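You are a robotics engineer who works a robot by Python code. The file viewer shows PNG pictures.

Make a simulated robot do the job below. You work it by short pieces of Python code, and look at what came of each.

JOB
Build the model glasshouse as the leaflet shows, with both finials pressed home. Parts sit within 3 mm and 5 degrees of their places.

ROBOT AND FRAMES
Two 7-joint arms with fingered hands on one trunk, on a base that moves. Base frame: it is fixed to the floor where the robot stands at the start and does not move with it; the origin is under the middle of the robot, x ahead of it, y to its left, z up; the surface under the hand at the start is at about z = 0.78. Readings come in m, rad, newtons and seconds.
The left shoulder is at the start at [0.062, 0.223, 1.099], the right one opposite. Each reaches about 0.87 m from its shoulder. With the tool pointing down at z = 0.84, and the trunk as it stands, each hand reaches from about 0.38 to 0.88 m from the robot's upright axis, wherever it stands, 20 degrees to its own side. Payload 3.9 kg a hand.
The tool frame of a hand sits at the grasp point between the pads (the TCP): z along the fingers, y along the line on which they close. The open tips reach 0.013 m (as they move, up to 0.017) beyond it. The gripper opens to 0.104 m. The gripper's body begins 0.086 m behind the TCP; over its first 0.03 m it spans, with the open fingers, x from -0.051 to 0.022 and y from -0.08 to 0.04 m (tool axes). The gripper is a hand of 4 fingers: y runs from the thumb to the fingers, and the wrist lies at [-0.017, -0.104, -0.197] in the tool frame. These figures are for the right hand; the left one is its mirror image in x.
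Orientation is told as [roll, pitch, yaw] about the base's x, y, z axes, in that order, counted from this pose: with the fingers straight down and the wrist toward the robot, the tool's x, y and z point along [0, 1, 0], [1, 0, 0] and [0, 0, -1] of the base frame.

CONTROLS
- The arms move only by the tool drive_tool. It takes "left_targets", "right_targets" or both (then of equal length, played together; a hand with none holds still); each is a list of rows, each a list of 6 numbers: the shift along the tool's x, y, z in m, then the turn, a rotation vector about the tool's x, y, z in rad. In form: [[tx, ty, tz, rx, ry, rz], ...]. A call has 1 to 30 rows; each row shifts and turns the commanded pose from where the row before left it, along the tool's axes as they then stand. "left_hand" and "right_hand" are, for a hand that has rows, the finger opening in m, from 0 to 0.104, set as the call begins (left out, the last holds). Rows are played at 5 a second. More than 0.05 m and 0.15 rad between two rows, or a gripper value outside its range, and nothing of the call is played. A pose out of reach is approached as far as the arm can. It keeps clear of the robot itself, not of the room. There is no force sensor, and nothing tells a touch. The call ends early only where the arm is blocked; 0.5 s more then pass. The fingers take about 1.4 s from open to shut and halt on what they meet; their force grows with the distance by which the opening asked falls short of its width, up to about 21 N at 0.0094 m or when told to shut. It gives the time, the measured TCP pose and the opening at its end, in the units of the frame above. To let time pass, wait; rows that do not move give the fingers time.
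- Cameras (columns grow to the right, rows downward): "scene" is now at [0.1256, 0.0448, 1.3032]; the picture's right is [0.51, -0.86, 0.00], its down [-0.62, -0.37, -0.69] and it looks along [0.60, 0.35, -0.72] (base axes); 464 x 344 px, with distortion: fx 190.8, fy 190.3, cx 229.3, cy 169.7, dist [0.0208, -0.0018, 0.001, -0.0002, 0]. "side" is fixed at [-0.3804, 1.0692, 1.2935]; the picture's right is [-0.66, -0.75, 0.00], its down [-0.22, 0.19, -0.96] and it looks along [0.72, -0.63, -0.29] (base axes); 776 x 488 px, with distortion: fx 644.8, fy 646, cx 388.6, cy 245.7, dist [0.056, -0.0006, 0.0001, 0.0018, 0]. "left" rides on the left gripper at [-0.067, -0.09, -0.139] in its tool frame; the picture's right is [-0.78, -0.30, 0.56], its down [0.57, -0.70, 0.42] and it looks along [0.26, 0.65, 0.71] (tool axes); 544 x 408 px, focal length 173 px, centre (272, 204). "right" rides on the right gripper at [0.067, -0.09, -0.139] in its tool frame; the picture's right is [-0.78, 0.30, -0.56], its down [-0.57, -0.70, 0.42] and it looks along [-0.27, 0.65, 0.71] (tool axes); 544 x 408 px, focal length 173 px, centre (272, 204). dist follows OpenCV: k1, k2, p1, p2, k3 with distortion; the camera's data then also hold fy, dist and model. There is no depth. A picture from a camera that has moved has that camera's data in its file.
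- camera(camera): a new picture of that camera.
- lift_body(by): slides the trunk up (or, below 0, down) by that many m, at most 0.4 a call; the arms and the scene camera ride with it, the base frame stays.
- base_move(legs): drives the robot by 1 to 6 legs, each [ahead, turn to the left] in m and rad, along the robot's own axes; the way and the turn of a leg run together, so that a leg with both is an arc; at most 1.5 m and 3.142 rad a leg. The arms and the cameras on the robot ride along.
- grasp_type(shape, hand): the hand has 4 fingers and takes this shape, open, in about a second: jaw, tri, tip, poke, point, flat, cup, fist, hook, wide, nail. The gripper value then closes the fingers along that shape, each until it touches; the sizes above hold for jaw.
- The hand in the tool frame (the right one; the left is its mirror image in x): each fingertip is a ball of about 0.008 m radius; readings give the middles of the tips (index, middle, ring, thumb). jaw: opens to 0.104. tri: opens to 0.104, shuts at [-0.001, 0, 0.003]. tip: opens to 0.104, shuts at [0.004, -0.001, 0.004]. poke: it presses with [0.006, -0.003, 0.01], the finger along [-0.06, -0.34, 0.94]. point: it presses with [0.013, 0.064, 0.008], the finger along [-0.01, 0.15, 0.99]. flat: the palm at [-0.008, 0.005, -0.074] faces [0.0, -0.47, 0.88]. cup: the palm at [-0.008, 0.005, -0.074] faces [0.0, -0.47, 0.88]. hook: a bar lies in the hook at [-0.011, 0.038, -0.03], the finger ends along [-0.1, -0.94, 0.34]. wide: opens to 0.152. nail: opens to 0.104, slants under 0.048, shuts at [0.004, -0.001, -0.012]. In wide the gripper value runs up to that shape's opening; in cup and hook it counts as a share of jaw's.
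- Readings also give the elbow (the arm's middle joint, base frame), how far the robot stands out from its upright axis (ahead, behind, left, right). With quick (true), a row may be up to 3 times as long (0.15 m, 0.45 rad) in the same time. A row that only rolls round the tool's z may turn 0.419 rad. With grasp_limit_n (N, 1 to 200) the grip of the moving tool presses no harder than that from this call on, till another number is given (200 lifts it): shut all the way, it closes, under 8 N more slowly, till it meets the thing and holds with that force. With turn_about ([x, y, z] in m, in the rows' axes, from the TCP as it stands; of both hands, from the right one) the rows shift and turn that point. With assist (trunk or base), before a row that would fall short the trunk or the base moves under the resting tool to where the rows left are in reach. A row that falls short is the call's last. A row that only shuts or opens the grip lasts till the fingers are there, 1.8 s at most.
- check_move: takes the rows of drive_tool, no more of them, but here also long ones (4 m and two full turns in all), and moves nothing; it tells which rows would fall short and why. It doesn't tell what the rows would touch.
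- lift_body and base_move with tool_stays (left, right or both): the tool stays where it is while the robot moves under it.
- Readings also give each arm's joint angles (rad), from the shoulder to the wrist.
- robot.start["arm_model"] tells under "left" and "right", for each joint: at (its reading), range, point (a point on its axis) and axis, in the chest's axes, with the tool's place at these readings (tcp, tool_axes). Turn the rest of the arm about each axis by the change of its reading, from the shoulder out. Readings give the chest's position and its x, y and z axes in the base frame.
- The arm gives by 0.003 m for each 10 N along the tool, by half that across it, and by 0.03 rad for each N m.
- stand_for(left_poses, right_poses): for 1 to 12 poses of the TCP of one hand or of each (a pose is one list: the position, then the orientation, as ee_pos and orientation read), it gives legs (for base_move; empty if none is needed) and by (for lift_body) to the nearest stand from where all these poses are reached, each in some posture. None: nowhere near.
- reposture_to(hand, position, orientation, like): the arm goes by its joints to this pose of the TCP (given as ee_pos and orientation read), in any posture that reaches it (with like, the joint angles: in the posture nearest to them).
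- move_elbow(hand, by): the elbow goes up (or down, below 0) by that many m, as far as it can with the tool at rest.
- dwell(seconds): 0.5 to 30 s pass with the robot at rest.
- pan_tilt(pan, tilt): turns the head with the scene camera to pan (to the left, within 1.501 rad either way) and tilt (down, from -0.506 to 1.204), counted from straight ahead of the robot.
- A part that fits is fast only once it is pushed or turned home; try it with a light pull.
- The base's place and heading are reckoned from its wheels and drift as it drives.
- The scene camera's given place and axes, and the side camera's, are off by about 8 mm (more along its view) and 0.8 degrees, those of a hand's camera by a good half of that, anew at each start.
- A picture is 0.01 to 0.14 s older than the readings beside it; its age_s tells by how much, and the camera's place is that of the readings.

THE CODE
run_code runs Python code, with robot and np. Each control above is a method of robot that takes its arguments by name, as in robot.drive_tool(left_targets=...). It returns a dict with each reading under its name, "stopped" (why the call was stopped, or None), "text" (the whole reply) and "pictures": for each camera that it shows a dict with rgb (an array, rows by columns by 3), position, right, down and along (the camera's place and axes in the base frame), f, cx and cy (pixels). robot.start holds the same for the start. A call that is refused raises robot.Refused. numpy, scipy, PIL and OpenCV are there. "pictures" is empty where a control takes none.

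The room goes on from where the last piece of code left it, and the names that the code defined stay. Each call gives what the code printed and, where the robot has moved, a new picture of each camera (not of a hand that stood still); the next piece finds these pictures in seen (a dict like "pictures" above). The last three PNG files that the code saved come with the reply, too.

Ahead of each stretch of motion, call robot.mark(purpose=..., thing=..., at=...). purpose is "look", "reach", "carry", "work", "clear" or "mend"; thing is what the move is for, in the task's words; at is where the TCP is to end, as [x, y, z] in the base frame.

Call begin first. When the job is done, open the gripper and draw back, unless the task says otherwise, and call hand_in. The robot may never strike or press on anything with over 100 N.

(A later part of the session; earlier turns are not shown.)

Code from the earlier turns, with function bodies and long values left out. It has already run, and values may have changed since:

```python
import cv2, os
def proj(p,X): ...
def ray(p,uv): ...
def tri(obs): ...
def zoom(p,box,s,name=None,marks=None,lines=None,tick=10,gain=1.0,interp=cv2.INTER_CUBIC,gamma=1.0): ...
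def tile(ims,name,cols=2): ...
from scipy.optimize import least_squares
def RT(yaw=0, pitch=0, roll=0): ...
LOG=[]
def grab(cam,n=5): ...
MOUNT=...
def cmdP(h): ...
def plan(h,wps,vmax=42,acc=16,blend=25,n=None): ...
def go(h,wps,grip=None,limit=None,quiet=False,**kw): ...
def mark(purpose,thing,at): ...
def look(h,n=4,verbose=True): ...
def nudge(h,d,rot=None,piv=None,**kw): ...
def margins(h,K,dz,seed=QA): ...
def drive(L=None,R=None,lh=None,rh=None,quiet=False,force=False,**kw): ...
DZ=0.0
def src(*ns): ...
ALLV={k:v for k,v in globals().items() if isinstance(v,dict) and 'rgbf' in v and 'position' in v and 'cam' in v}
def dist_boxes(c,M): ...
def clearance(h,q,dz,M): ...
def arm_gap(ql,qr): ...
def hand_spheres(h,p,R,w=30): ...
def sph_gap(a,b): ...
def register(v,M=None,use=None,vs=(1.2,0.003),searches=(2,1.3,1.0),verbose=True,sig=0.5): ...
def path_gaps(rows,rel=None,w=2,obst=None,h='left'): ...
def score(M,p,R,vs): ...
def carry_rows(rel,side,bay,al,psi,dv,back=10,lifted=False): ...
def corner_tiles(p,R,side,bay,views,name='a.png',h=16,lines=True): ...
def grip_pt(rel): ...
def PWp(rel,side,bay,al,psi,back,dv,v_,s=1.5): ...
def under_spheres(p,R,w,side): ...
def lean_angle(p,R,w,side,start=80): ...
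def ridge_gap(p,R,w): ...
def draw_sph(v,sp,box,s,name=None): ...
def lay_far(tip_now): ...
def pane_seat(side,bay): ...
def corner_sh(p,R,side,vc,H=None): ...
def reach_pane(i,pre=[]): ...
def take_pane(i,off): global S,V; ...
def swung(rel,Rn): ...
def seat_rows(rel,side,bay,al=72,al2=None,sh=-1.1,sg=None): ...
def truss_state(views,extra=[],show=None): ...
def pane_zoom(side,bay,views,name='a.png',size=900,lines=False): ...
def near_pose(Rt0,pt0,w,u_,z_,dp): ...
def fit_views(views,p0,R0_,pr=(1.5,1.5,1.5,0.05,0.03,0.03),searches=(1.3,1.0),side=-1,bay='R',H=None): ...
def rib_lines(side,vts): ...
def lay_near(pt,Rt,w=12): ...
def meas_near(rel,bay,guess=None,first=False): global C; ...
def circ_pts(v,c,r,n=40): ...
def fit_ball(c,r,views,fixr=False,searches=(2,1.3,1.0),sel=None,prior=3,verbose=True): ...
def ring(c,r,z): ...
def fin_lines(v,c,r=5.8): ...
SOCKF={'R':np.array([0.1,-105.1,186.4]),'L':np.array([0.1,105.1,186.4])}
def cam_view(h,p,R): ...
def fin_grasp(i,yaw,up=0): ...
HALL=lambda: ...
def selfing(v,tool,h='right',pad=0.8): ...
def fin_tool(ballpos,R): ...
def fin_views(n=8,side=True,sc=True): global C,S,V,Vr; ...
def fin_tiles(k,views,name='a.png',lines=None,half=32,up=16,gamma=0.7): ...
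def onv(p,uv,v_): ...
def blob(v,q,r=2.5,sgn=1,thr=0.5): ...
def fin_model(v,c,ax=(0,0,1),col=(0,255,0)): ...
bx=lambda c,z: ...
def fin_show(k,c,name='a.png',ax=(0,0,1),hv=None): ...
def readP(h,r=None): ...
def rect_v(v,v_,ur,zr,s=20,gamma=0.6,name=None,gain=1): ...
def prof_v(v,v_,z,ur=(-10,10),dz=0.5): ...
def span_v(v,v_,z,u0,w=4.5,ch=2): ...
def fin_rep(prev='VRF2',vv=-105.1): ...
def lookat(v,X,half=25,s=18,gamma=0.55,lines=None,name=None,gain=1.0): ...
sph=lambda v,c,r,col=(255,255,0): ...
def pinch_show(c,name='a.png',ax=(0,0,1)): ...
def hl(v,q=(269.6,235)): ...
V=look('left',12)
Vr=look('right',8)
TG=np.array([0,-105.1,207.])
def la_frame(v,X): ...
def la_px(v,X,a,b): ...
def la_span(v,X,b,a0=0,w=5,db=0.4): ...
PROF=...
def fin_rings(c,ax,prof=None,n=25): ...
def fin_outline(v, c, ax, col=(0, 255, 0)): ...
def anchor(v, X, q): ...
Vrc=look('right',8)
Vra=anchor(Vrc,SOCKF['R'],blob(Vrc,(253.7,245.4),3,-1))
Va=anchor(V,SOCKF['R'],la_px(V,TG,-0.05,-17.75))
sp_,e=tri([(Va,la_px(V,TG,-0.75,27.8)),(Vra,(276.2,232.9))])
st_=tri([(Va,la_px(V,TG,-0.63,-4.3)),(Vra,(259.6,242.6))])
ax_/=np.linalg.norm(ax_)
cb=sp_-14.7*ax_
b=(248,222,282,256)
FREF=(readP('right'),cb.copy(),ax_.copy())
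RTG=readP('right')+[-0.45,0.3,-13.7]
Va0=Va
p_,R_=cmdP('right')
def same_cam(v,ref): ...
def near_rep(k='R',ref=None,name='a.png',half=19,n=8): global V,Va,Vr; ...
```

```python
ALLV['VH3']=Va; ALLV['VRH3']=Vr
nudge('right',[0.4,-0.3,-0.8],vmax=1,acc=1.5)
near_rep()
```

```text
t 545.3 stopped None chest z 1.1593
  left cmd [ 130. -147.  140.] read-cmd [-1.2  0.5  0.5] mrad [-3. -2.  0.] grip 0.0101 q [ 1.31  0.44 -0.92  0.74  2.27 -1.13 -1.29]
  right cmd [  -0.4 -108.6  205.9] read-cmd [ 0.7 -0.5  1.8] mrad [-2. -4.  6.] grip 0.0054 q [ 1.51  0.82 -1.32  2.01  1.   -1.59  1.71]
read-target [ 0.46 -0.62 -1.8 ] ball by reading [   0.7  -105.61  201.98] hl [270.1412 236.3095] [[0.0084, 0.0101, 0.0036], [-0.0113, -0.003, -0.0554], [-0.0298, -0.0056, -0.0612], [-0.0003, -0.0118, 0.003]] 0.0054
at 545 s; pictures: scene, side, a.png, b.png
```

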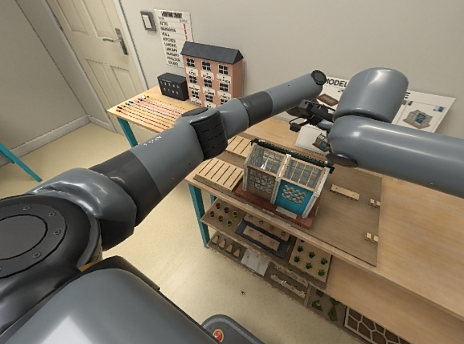

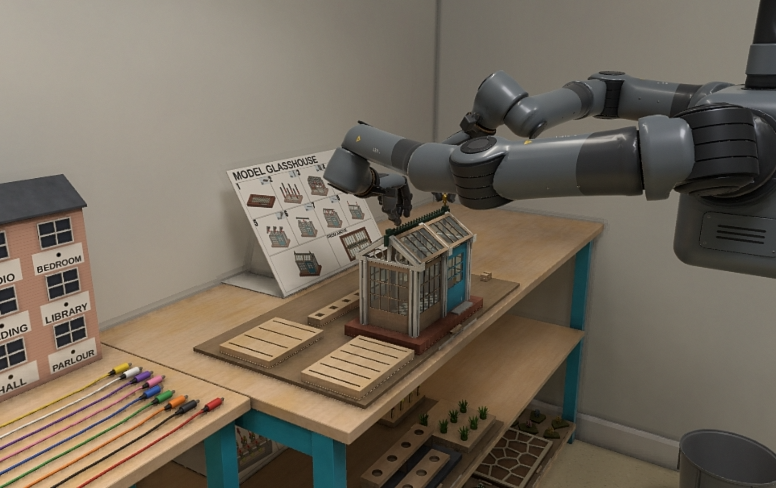

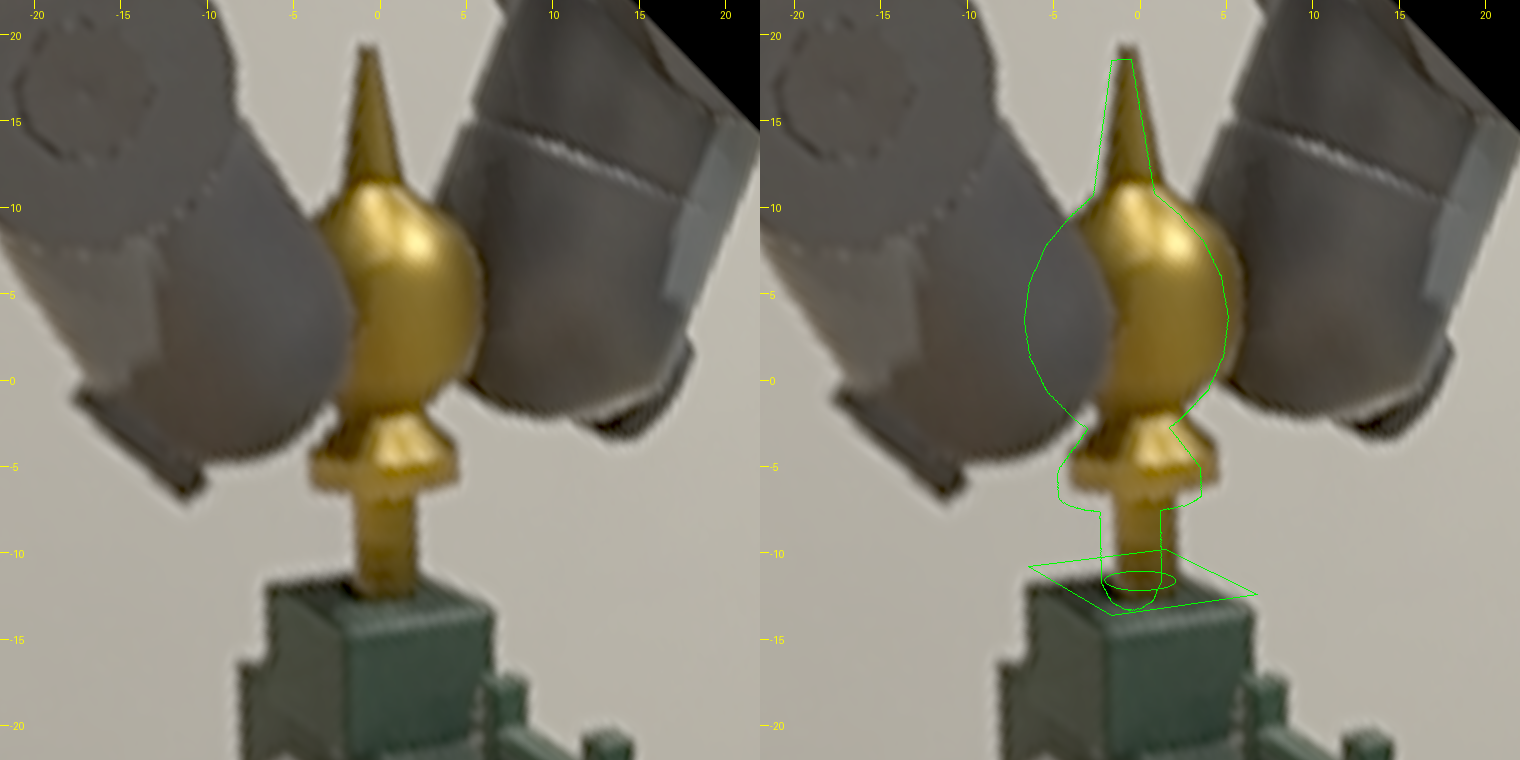

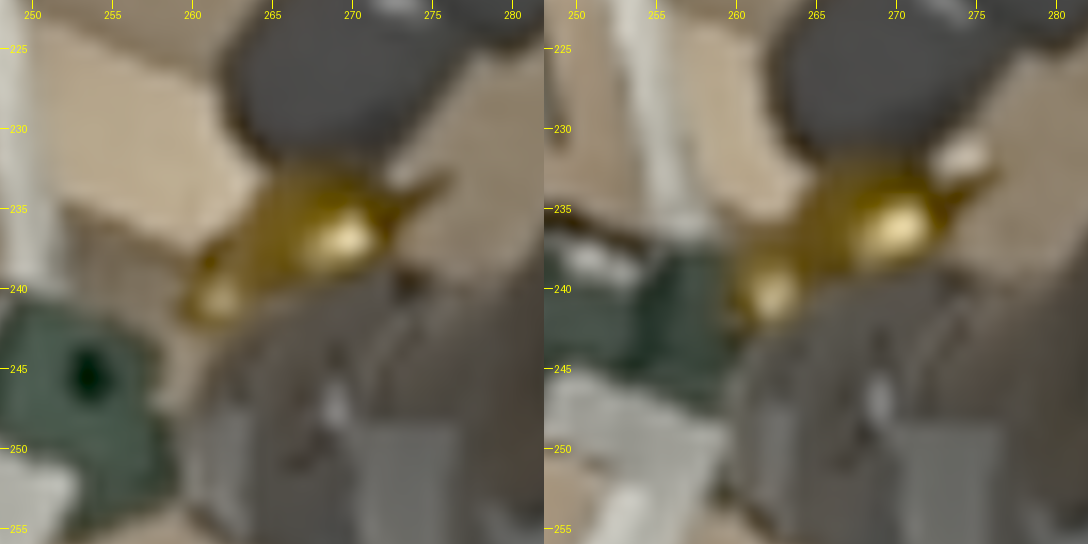

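```python
ALLV['VH4']=Va; ALLV['VRH4']=Vr
nudge('right',[0.7,-0.1,0.8],vmax=1,acc=1.5)
near_rep()
```

```text
t 546.0 stopped None chest z 1.1592
  left cmd [ 130. -147.  140.] read-cmd [-1.1  0.6  0.4] mrad [-3. -2.  0.] grip 0.0101 q [ 1.31  0.44 -0.92  0.74  2.27 -1.13 -1.29]
  right cmd [   0.3 -108.7  206.7] read-cmd [ 1.4 -0.6  0.9] mrad [-1. -2.  6.] grip 0.0054 q [ 1.51  0.82 -1.32  2.01  1.   -1.59  1.71]
read-target [ 1.89 -0.73 -1.9 ] ball by reading [   2.12 -105.73  201.88] hl [270.1105 236.3349] [[0.0084, 0.0101, 0.0036], [-0.0113, -0.003, -0.0554], [-0.0298, -0.0056, -0.0612], [-0.0003, -0.0118, 0.003]] 0.0054
at 546 s; pictures: scene, side, a.png, b.png
```

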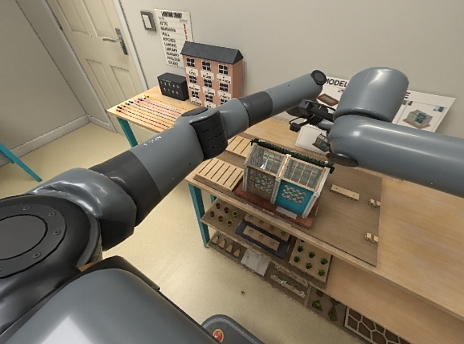

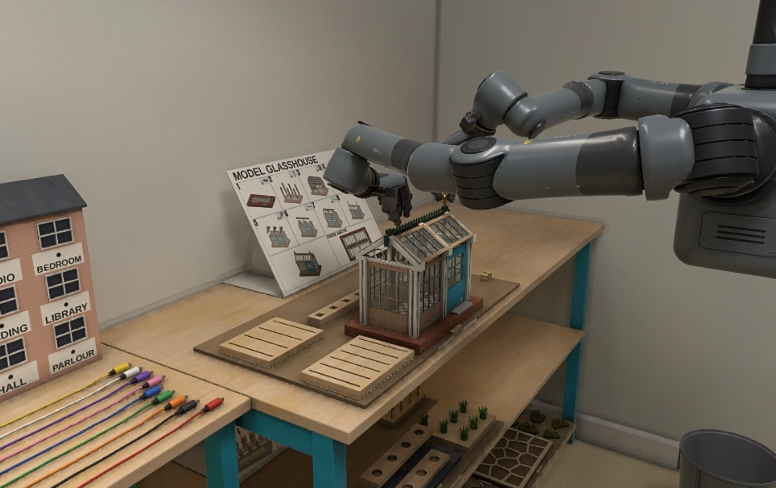

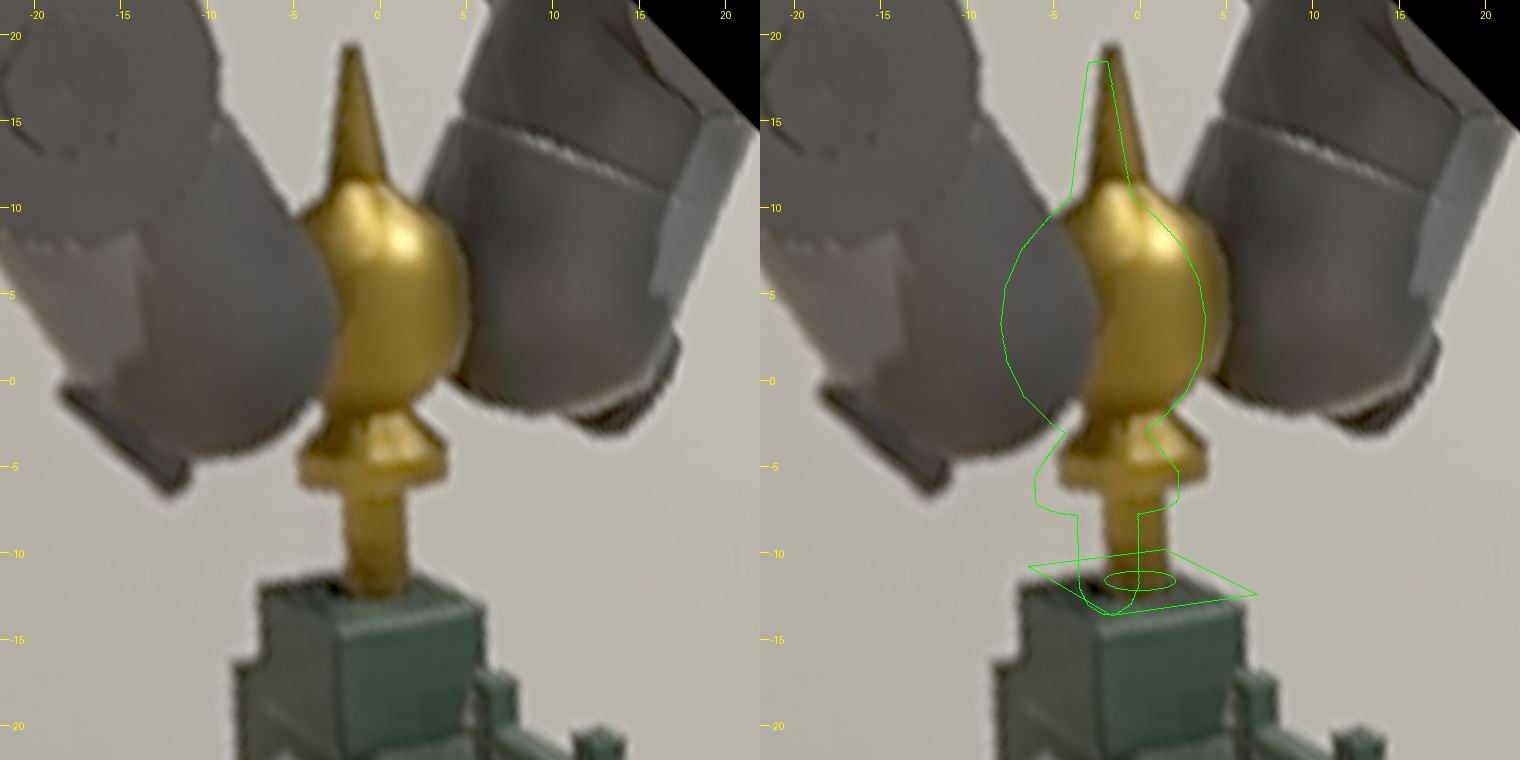

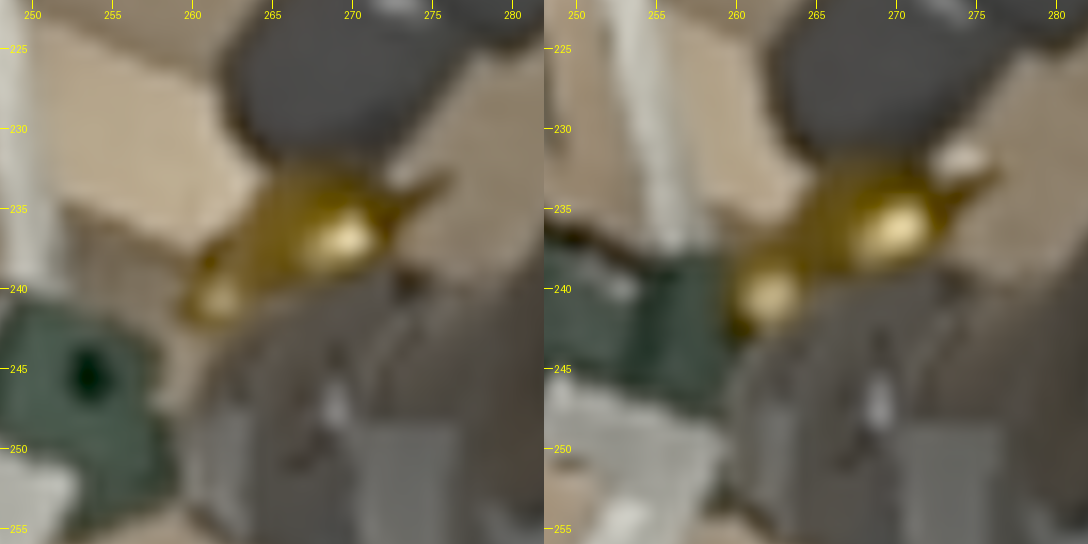

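```python
ALLV['VH5']=Va; ALLV['VRH5']=Vr
Vr5=look('right',20,verbose=False)
b=(246,226,282,256)
tile([zoom(ALLV['VRH1'],b,22,gamma=0.5,tick=5),zoom(ALLV['VRH2'],b,22,gamma=0.5,tick=5),zoom(ALLV['VRH3'],b,22,gamma=0.5,tick=5),zoom(Vr5,b,22,gamma=0.5,tick=5)],'a.png')
V5=same_cam(grab('left',20),Va0); X=SOCKF['R']
tile([lookat(ALLV['VH2'],X,9,42,gamma=0.5),lookat(V5,X,9,42,gamma=0.5)],'b.png')
```

```text
right tool [   1.26 -109.13  207.71] off [ 0.93 -0.4   1.01] [-2.2 -2.4  5.1]
at 546 s; pictures: a.png, b.png
```

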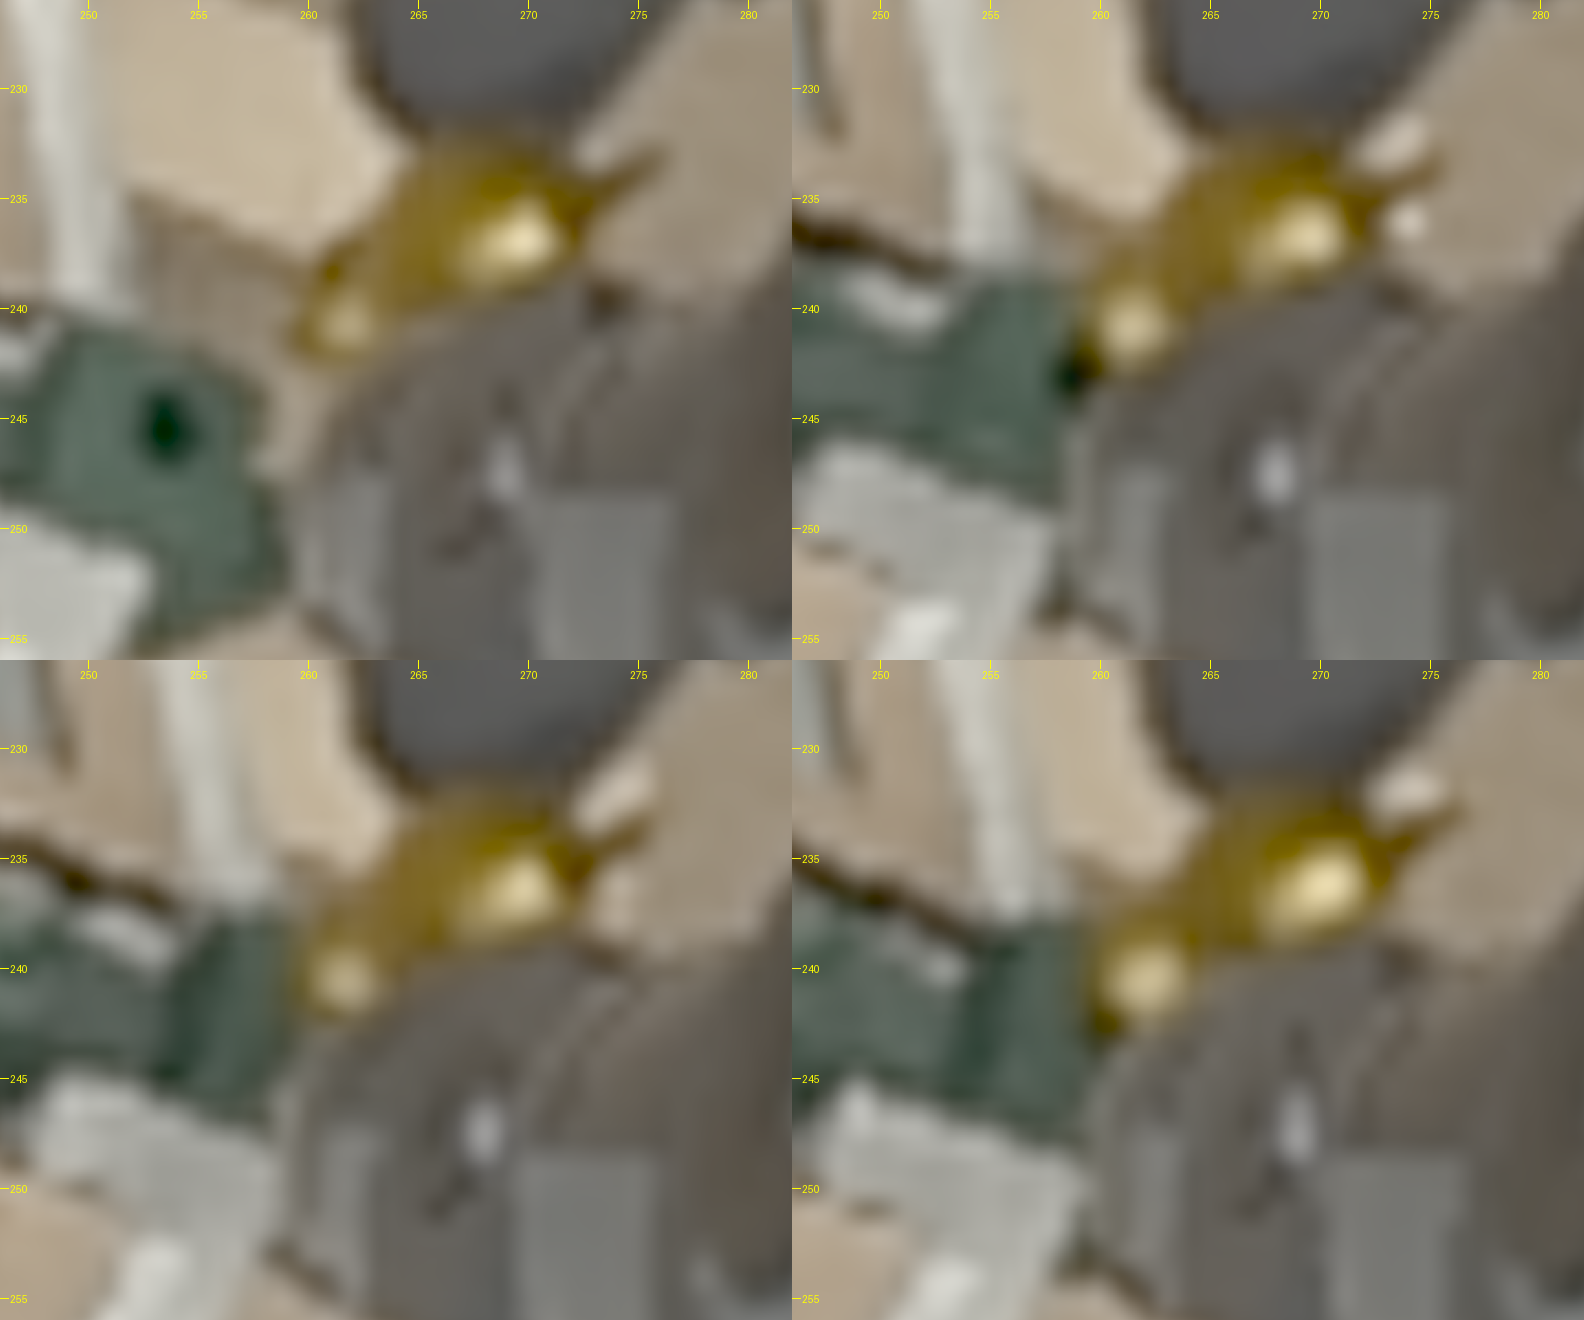

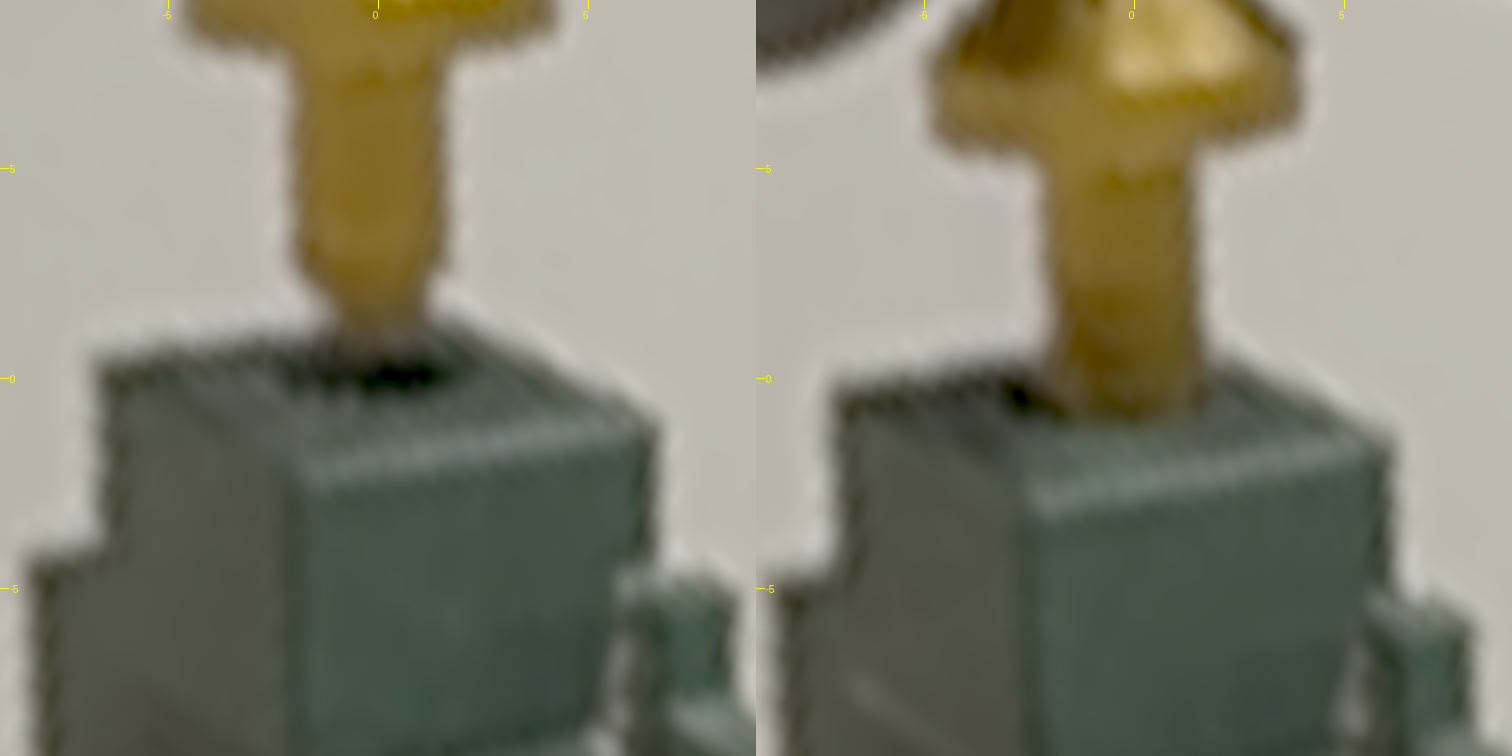

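```python
ql=np.array(LOG[-1]['left_joint angles']); qr=np.array(LOG[-1]['right_joint angles']); so=hand_spheres('right',*cmdP('right'),6); best=None
for cp in [(0,5,226),(-10,5,228),(0,20,226)]:
  for yaw,pit in [(-60,-28),(-68,-28),(-75,-28),(-68,-38)]:
    R_=RT(yaw,pit); p_=np.array(cp,float)-R_@MOUNT['left'][0]
    m,Q=margins('left',{0:(p_,R_)},DZ,ql); cv=cam_view('left',p_,R_); sp=hand_spheres('left',p_,R_,12)
    print(cp,yaw,pit,np.round(p_),'m',np.round(m,2),'px',np.round(proj(cv,SOCKF['R'])[0]),'house',round(min(dist_boxes(c,HALL())-r_ for c,r_ in sp)),'rh',round(sph_gap(sp,so)),clearance('left',Q[0],DZ,HALL()),np.round(arm_gap(Q[0],qr)[0]))
```

```text
(0, 5, 226) -60 -28 [131. -86. 145.] m [1.] px [410. 115.] house 19 rh 61 {'upper': 223, 'fore': 71, 'j6': 59, 'wrist': 59, 'cam': 19} 64.0
(0, 5, 226) -68 -28 [ 117. -104.  145.] m [1.05] px [376. 133.] house 19 rh 45 {'upper': 200, 'fore': 70, 'j6': 64, 'wrist': 63, 'cam': 19} 69.0
(0, 5, 226) -75 -28 [ 103. -117.  145.] m [1.01] px [352. 148.] house 19 rh 33 {'upper': 184, 'fore': 68, 'j6': 70, 'wrist': 63, 'cam': 19} 70.0
(0, 5, 226) -68 -38 [ 121. -115.  171.] m [1.02] px [398. 161.] house 17 rh 43 {'upper': 189, 'fore': 63, 'j6': 54, 'wrist': 58, 'cam': 17} 75.0
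(-10, 5, 228) -60 -28 [121. -86. 147.] m [0.94] px [388. 130.] house 24 rh 51 {'upper': 234, 'fore': 74, 'j6': 56, 'wrist': 54, 'cam': 24} 56.0
(-10, 5, 228) -68 -28 [ 107. -104.  147.] m [1.] px [359. 147.] house 23 rh 35 {'upper': 209, 'fore': 74, 'j6': 60, 'wrist': 57, 'cam': 24} 60.0
(-10, 5, 228) -75 -28 [  93. -117.  147.] m [1.01] px [337. 160.] house 12 rh 23 {'upper': 192, 'fore': 73, 'j6': 65, 'wrist': 58, 'cam': 23} 64.0
(-10, 5, 228) -68 -38 [ 111. -115.  173.] m [1.] px [381. 174.] house 22 rh 33 {'upper': 198, 'fore': 67, 'j6': 49, 'wrist': 54, 'cam': 22} 66.0
(0, 20, 226) -60 -28 [131. -71. 145.] m [0.99] px [406. 106.] house 19 rh 65 {'upper': 228, 'fore': 71, 'j6': 58, 'wrist': 58, 'cam': 19} 72.0
(0, 20, 226) -68 -28 [117. -89. 145.] m [1.04] px [372. 126.] house 19 rh 47 {'upper': 205, 'fore': 70, 'j6': 62, 'wrist': 63, 'cam': 19} 77.0
(0, 20, 226) -75 -28 [ 103. -102.  145.] m [1.] px [348. 141.] house 19 rh 32 {'upper': 190, 'fore': 69, 'j6': 67, 'wrist': 64, 'cam': 19} 79.0
(0, 20, 226) -68 -38 [ 121. -100.  171.] m [1.01] px [394. 154.] house 17 rh 45 {'upper': 195, 'fore': 63, 'j6': 53, 'wrist': 56, 'cam': 17} 84.0
at 546 s; pictures: none, as the robot has not moved
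```

```python
R_=RT(-64,-28); PRID=(np.array([-2,8,228.])-R_@MOUNT['left'][0],R_)
rows=plan('left',[PRID],vmax=22,acc=8); g=path_gaps(rows,w=12,obst=HALL()); print(g)
assert min(a for a,b,c in g)>17
mark('look','finial',PRID[0]); drive(L=rows)
Vb=look('left',16); register(Vb,HALL(),searches=(3,2,1.3,1.0)); X=SOCKF['R']
tile([lookat(Vb,X+[0,0,12],24,16,gamma=0.55),lookat(Vb,X,9,42,gamma=0.5)],'a.png')
print(la_frame(Vb,X),readP('right'))
```

```text
[(37, 0, 59), (33, 0, 58), (27, 0, 56), (22, 0, 54), (19, 0, 51), (18, 0, 49), (20, 0, 49), (21, 0, 48), (21, 0, 48)]
t 548.1 stopped None chest z 1.1542
  left cmd [121.9 -92.4 147. ] read-cmd [-0.7  0.3 -1.6] mrad [-2.  2. -2.] grip 0.0101 q [ 1.25  0.92 -1.21  1.48  2.16 -0.47 -0.74]
  right cmd [   0.3 -108.7  206.7] read-cmd [ 1.  -0.3  0.9] mrad [-3. -1.  6.] grip 0.0054 q [ 1.53  0.83 -1.33  2.01  1.02 -1.58  1.71]
left n 2 rms 0.36 dv [-0.2  1.  -2.3 -1.1  0.7  0.6]
left tool [120.25 -90.01 145.78] off [-1.7   2.37 -1.21] [-1.2  1.9 -1.6]
reg left 208 med 0.34 bias -0.12 dv [-0.6  0.7 -3.6  2.4  0.2  6.2]
(array([ 0.0598, -0.9415, -0.3317]), array([-0.998 , -0.0633,  0.    ]), array([ 0.021 , -0.331 ,  0.9434]), np.float64(125.3816231698057)) [   1.3677 -109.0794  207.5744]
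at 548 s; pictures: scene, left, side, a.png
```

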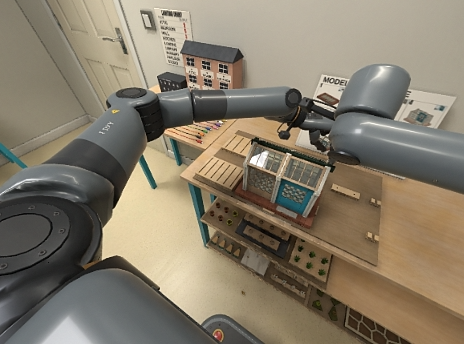

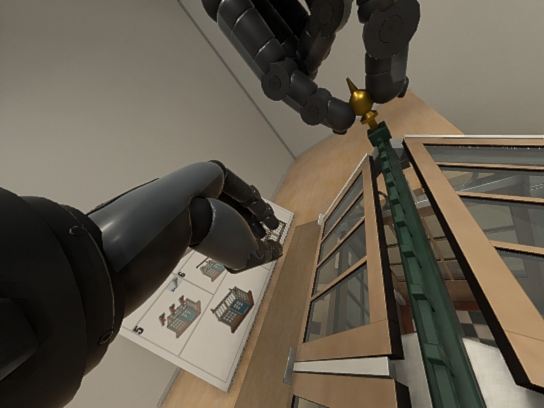

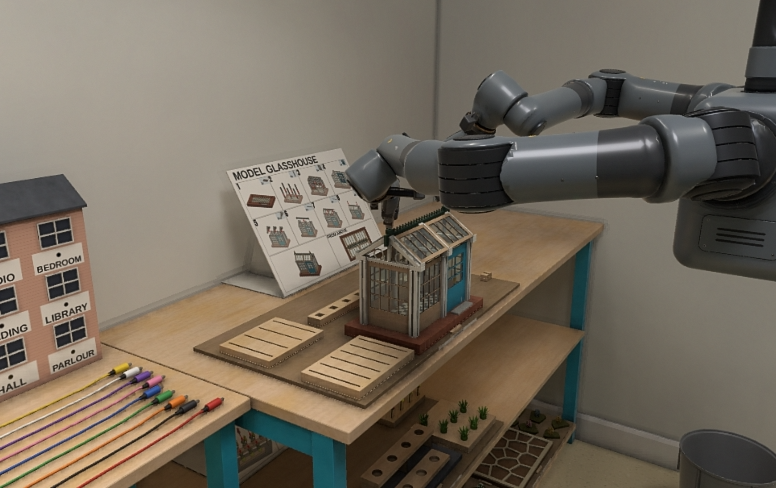

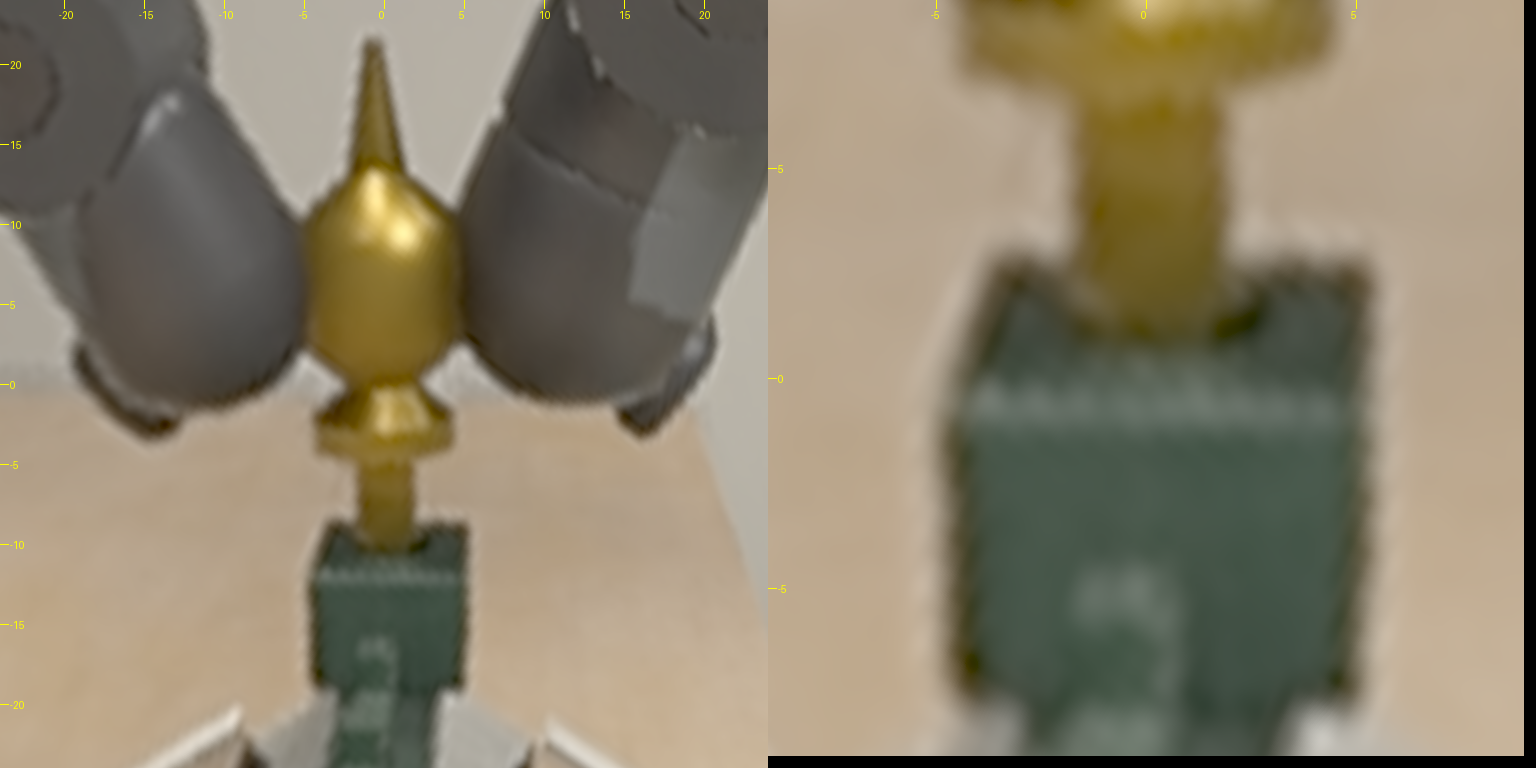

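```python
ALLV['VH6']=Vb
ims=[lookat(ALLV[k],SOCKF['R']+[0,0,5],12,20,gamma=0.55) for k in ('VF1','VF2','VF3')]+[lookat(ALLV['VH0'],SOCKF['R']+[0,0,12],19,20*12/19,gamma=0.55)]
tile(ims,'a.png',4)
for k in ('VF0','VF1','VF2','VF3','VF4'): print(k,np.round(ALLV[k]['position'],2),np.round(readP('right',ALLV[k]['read']),2),ALLV[k]['read']['right_fingertips'][3])
Vr=grab('right',16); b=(246,226,282,256); tile([zoom(Vr5,b,22,gamma=0.5,tick=5),zoom(Vr,b,22,gamma=0.5,tick=5)],'b.png'); print(hl(Vr))
```

```text
VF0 [ -4.42 217.92 244.72] [  -1.13 -104.16  227.47] [-0.0008, -0.0111, 0.001]
VF1 [ -4.32 218.06 244.77] [  -5.87 -105.36  210.07] [-0.0006, -0.0108, 0.0025]
VF2 [ -4.3  218.04 244.74] [  -3.29 -104.04  207.27] [-0.0006, -0.0108, 0.0025]
VF3 [ -4.35 218.04 244.82] [  -2.46 -105.12  204.37] [-0.0006, -0.0108, 0.0025]
VF4 [ -4.52 217.99 244.31] [  -3.69 -104.34  199.27] [-0.0001, -0.0054, 0.0007]
[270.1362 236.3108]
at 548 s; pictures: a.png, b.png
```

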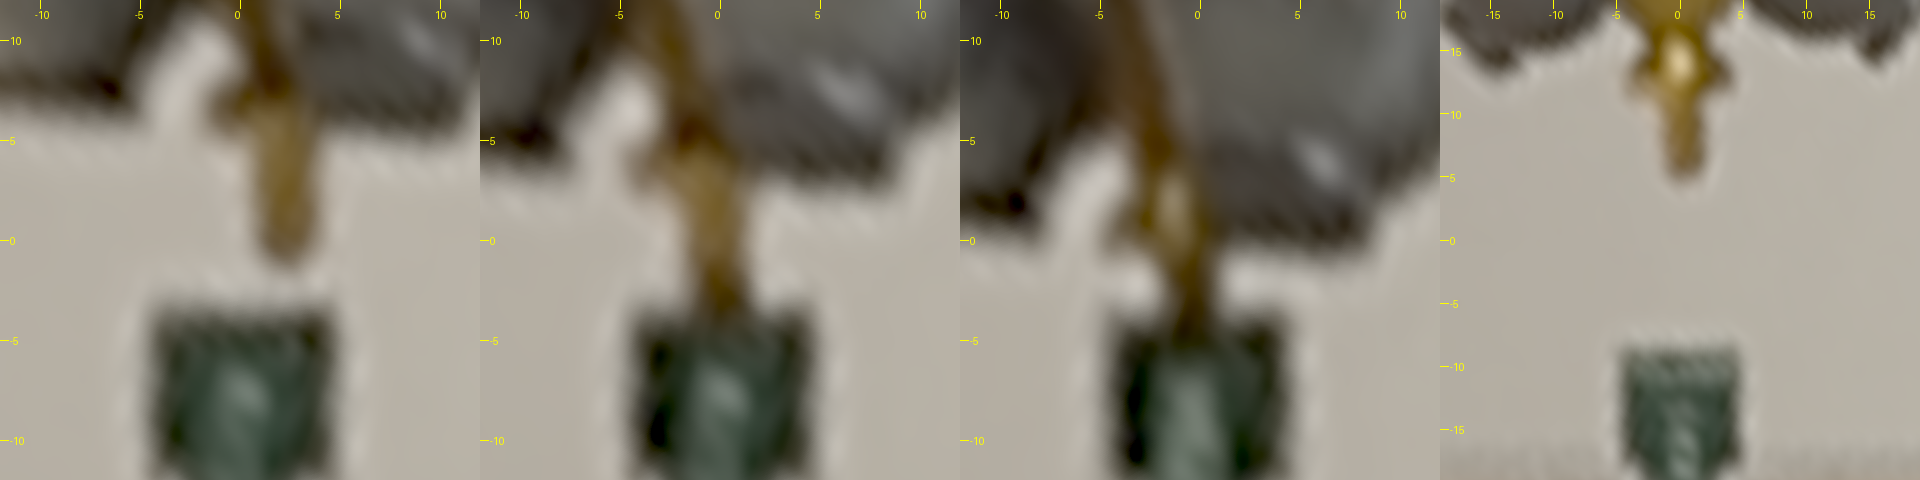

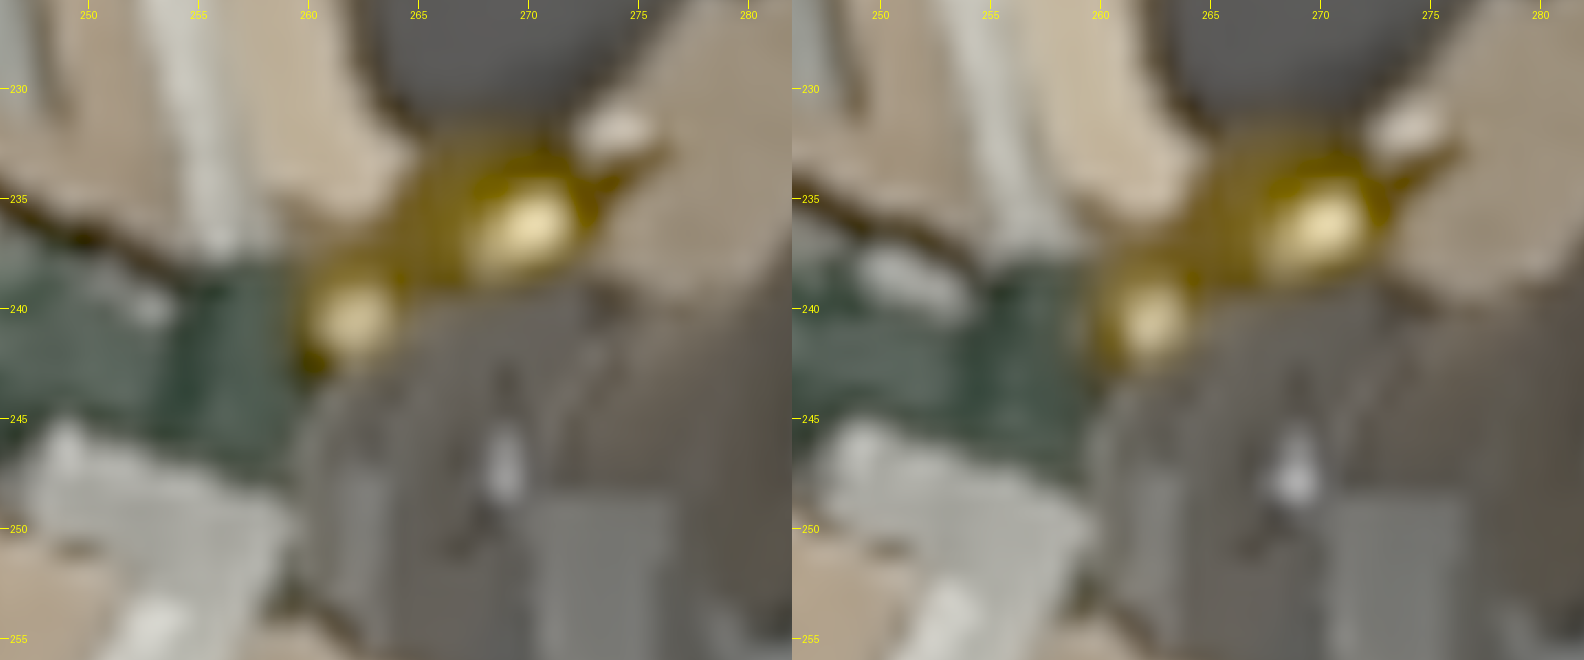

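```python
ALLV['VRH6']=Vr; r6=readP('right'); Vb0=Vb
p_,R_=cmdP('right')
mark('mend','finial',p_+[-0.8,-1.1,2.4])
go('right',[(p_+[0,0,2.4],R_),(p_+[-0.8,-1.1,2.4],R_)],vmax=1.5,acc=1.5,blend=0.4)
def rid_rep(name='a.png',prev='VH6'):
    global V,Vr
    V=same_cam(grab('left',12),Vb0); Vr=grab('right',12); X=SOCKF['R']
    print('dread',np.round(readP('right')-r6,2),'left',np.round(readP('left'),2),'hl',hl(Vr),Vr['read']['right_fingertips'][3],Vr['read']['right_grip_width'])
    tile([lookat(V,X+[0,0,12],24,12.5,gamma=0.55),lookat(V,X+[0,0,3],10,30,gamma=0.5),lookat(ALLV[prev],X+[0,0,3],10,30,gamma=0.5)],name,3)
    b=(246,226,282,256); tile([zoom(ALLV['VRH6'],b,20,gamma=0.5,tick=5),zoom(Vr,b,20,gamma=0.5,tick=5)],'b.png')
rid_rep()
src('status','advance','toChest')
```

```text
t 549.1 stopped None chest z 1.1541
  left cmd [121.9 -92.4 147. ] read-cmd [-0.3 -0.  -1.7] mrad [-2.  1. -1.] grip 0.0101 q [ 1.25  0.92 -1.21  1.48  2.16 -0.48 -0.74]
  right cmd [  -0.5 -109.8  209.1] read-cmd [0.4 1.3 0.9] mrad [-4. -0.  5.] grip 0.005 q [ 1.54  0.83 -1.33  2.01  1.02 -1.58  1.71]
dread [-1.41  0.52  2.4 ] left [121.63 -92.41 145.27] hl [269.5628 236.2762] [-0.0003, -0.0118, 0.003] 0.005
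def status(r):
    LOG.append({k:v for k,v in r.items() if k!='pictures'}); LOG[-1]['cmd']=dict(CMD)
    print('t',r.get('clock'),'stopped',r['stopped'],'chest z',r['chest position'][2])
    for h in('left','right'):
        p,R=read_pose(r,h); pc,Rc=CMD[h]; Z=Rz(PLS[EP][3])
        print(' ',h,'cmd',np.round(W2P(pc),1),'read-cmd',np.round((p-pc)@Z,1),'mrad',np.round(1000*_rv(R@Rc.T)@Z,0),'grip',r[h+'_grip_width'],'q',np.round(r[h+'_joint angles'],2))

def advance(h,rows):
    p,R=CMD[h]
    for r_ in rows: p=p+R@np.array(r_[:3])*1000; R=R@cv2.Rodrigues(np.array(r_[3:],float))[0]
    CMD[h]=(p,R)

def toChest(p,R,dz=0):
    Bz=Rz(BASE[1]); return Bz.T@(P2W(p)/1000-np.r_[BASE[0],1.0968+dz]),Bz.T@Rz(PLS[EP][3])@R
at 549 s; pictures: scene, side, a.png, b.png
```

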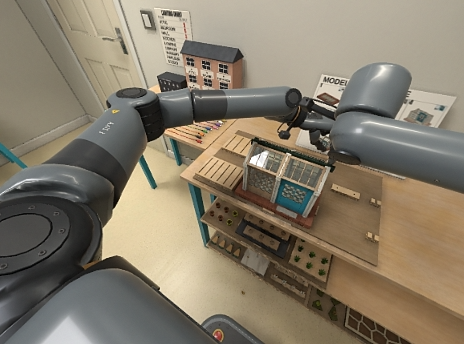

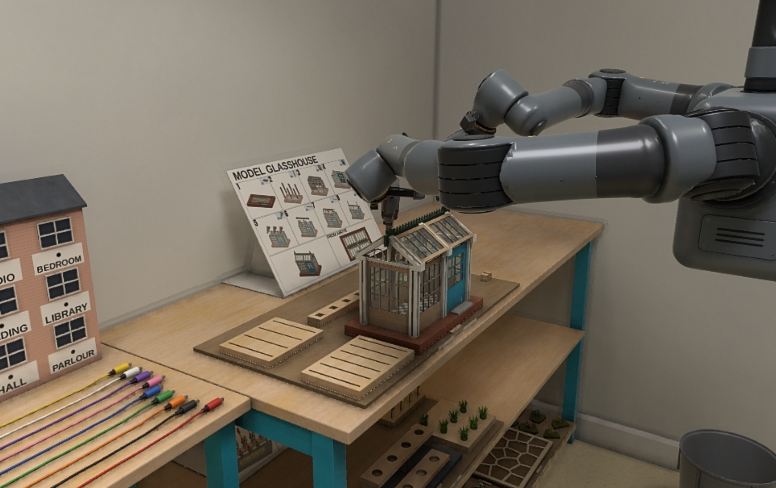

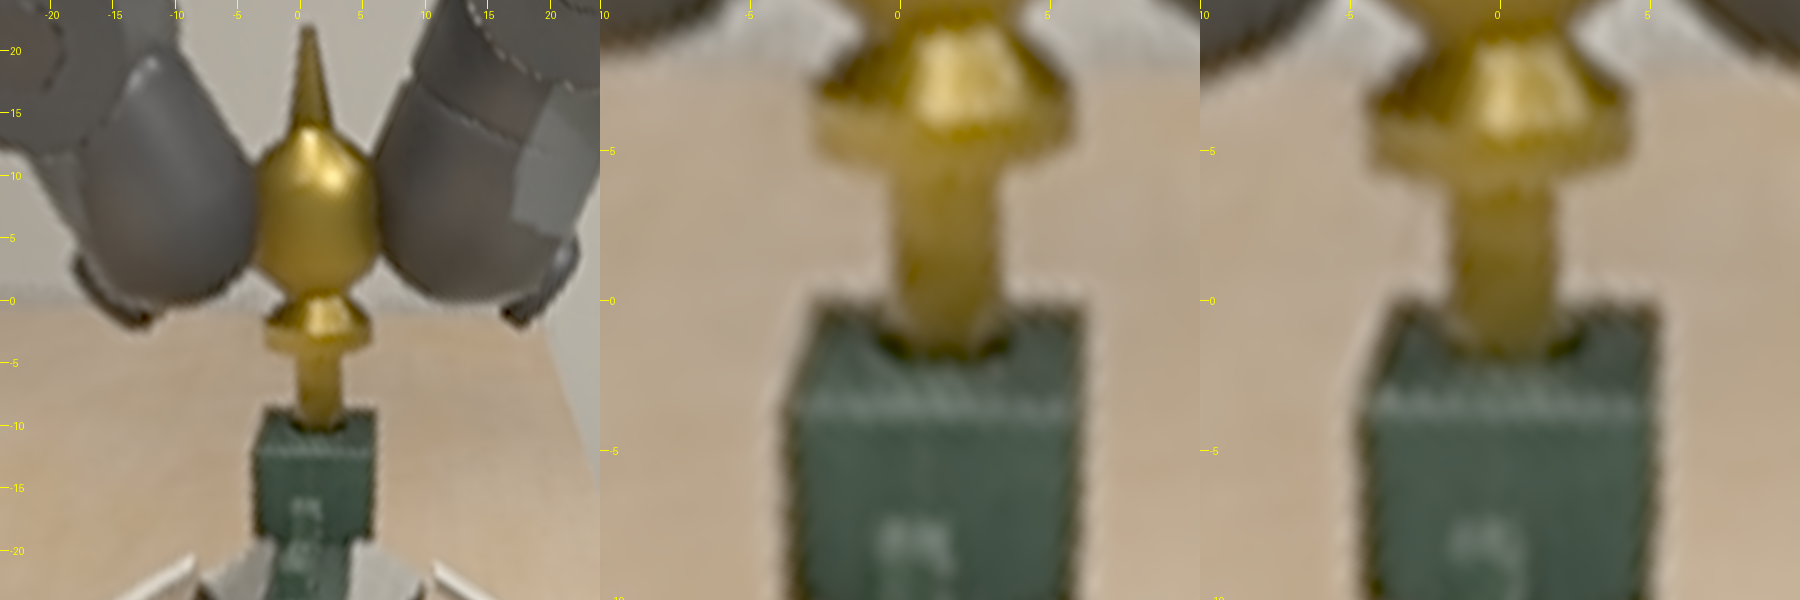

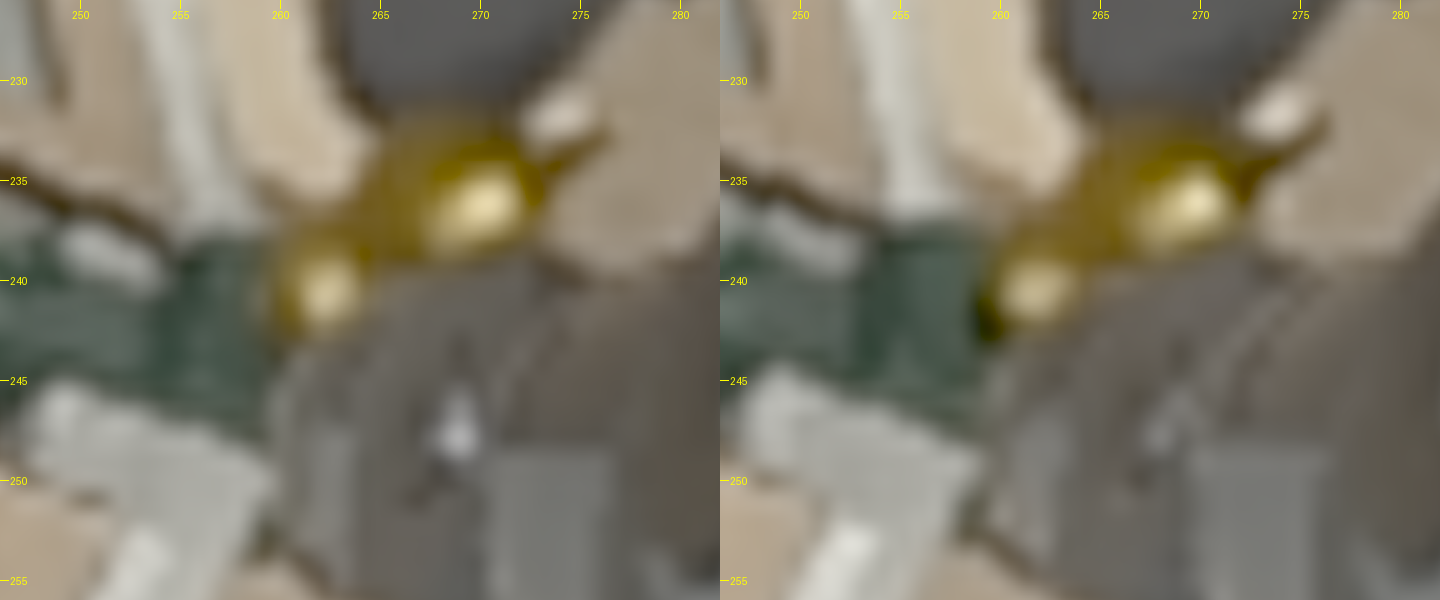

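```python
ALLV['VH7']=V; ALLV['VRH7']=Vr
def track(a,b,pts,d0=(0,0)):
    # shift of the patch (pixel list) from view a to view b
    pts=np.asarray(pts,np.float32); sm=lambda v:cv2.GaussianBlur(v['rgbf'],(0,0),0.6); A_,B_=sm(a),sm(b)
    from scipy.ndimage import map_coordinates as mc
    get=lambda I,q:np.stack([mc(I[...,k],[q[:,1],q[:,0]],order=3,prefilter=True) for k in range(3)],1)
    x0,y0=(pts.min(0)-12).astype(int); x1,y1=(pts.max(0)+13).astype(int); x0=max(x0,0); y0=max(y0,0); A_=A_[y0:y1,x0:x1]; B_=B_[y0:y1,x0:x1]; q=pts-[x0,y0]
    fa=get(A_,q); r_=least_squares(lambda x:((get(B_,q+x[:2])*x[2]+x[3])-fa).ravel(),[d0[0],d0[1],1,0],loss='soft_l1',f_scale=5,diff_step=None,x_scale=[1,1,.1,5],method='trf',jac='3-point')
    return r_.x[:2],np.sqrt(np.mean(r_.fun**2))
def boxpts(x0,y0,x1,y1,s=0.5): g=np.mgrid[x0:x1:s,y0:y1:s]; return g.reshape(2,-1).T
def lapts(v,X,a0,a1,b0,b1,s=0.3):
    d,e1,e2,L=la_frame(v,X); g=boxpts(a0,b0,a1,b1,s); return proj(v,np.array(X)+g[:,:1]*e1+g[:,1:]*e2)
def jac(v,X): return (proj(v,np.array(X)+np.eye(3))-proj(v,X)).T
X=SOCKF['R']
def rel_move(La,Ra,Lb,Rb_,zf=7.5,d0=(0,0)):
    dl_s,e1=track(La,Lb,lapts(La,X,-6,7,-9,0)); dl_f,e2=track(La,Lb,lapts(La,X,-5.5,5.5,zf-2.5,zf+3.5),d0)
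    dr_s,e3=track(Ra,Rb_,boxpts(247,234,258,252)); dr_f,e4=track(Ra,Rb_,boxpts(259.8,237.5,265,242))
    Jl=jac(La,X); Jr=jac(Vra,Vra['position']+(X-Vra['position'])*0.92)
    Am=np.r_[Jl*1.5,Jr]; bm=np.r_[(dl_f-dl_s)*1.5,dr_f-dr_s]; x=np.linalg.lstsq(Am,bm,rcond=None)[0]
    print('left',np.round(dl_s,2),np.round(dl_f,2),'right',np.round(dr_s,2),np.round(dr_f,2),np.round([e1,e2,e3,e4],1),'res',np.round(Am@x-bm,2)); return x,Jl,Jr
x,Jl,Jr=rel_move(ALLV['VH6'],ALLV['VRH6'],V,Vr); print(x); print(Jl,Jr)
```

```text
left [ 1.58 -0.74] [ 2.32 -2.34] right [-0.58 -0.5 ] [-0.43 -0.09] [3.5 6.9 6.4 4.5] res [-0. -0. -0.  0.]
[-0.6624  0.0364  0.6561]
[[-1.837   0.1454 -0.7452]
 [ 1.0196  0.5767 -1.4453]] [[ 0.1738 -0.7924  0.4456]
 [-0.8654 -0.295  -0.2318]]
at 549 s; pictures: none, as the robot has not moved
```

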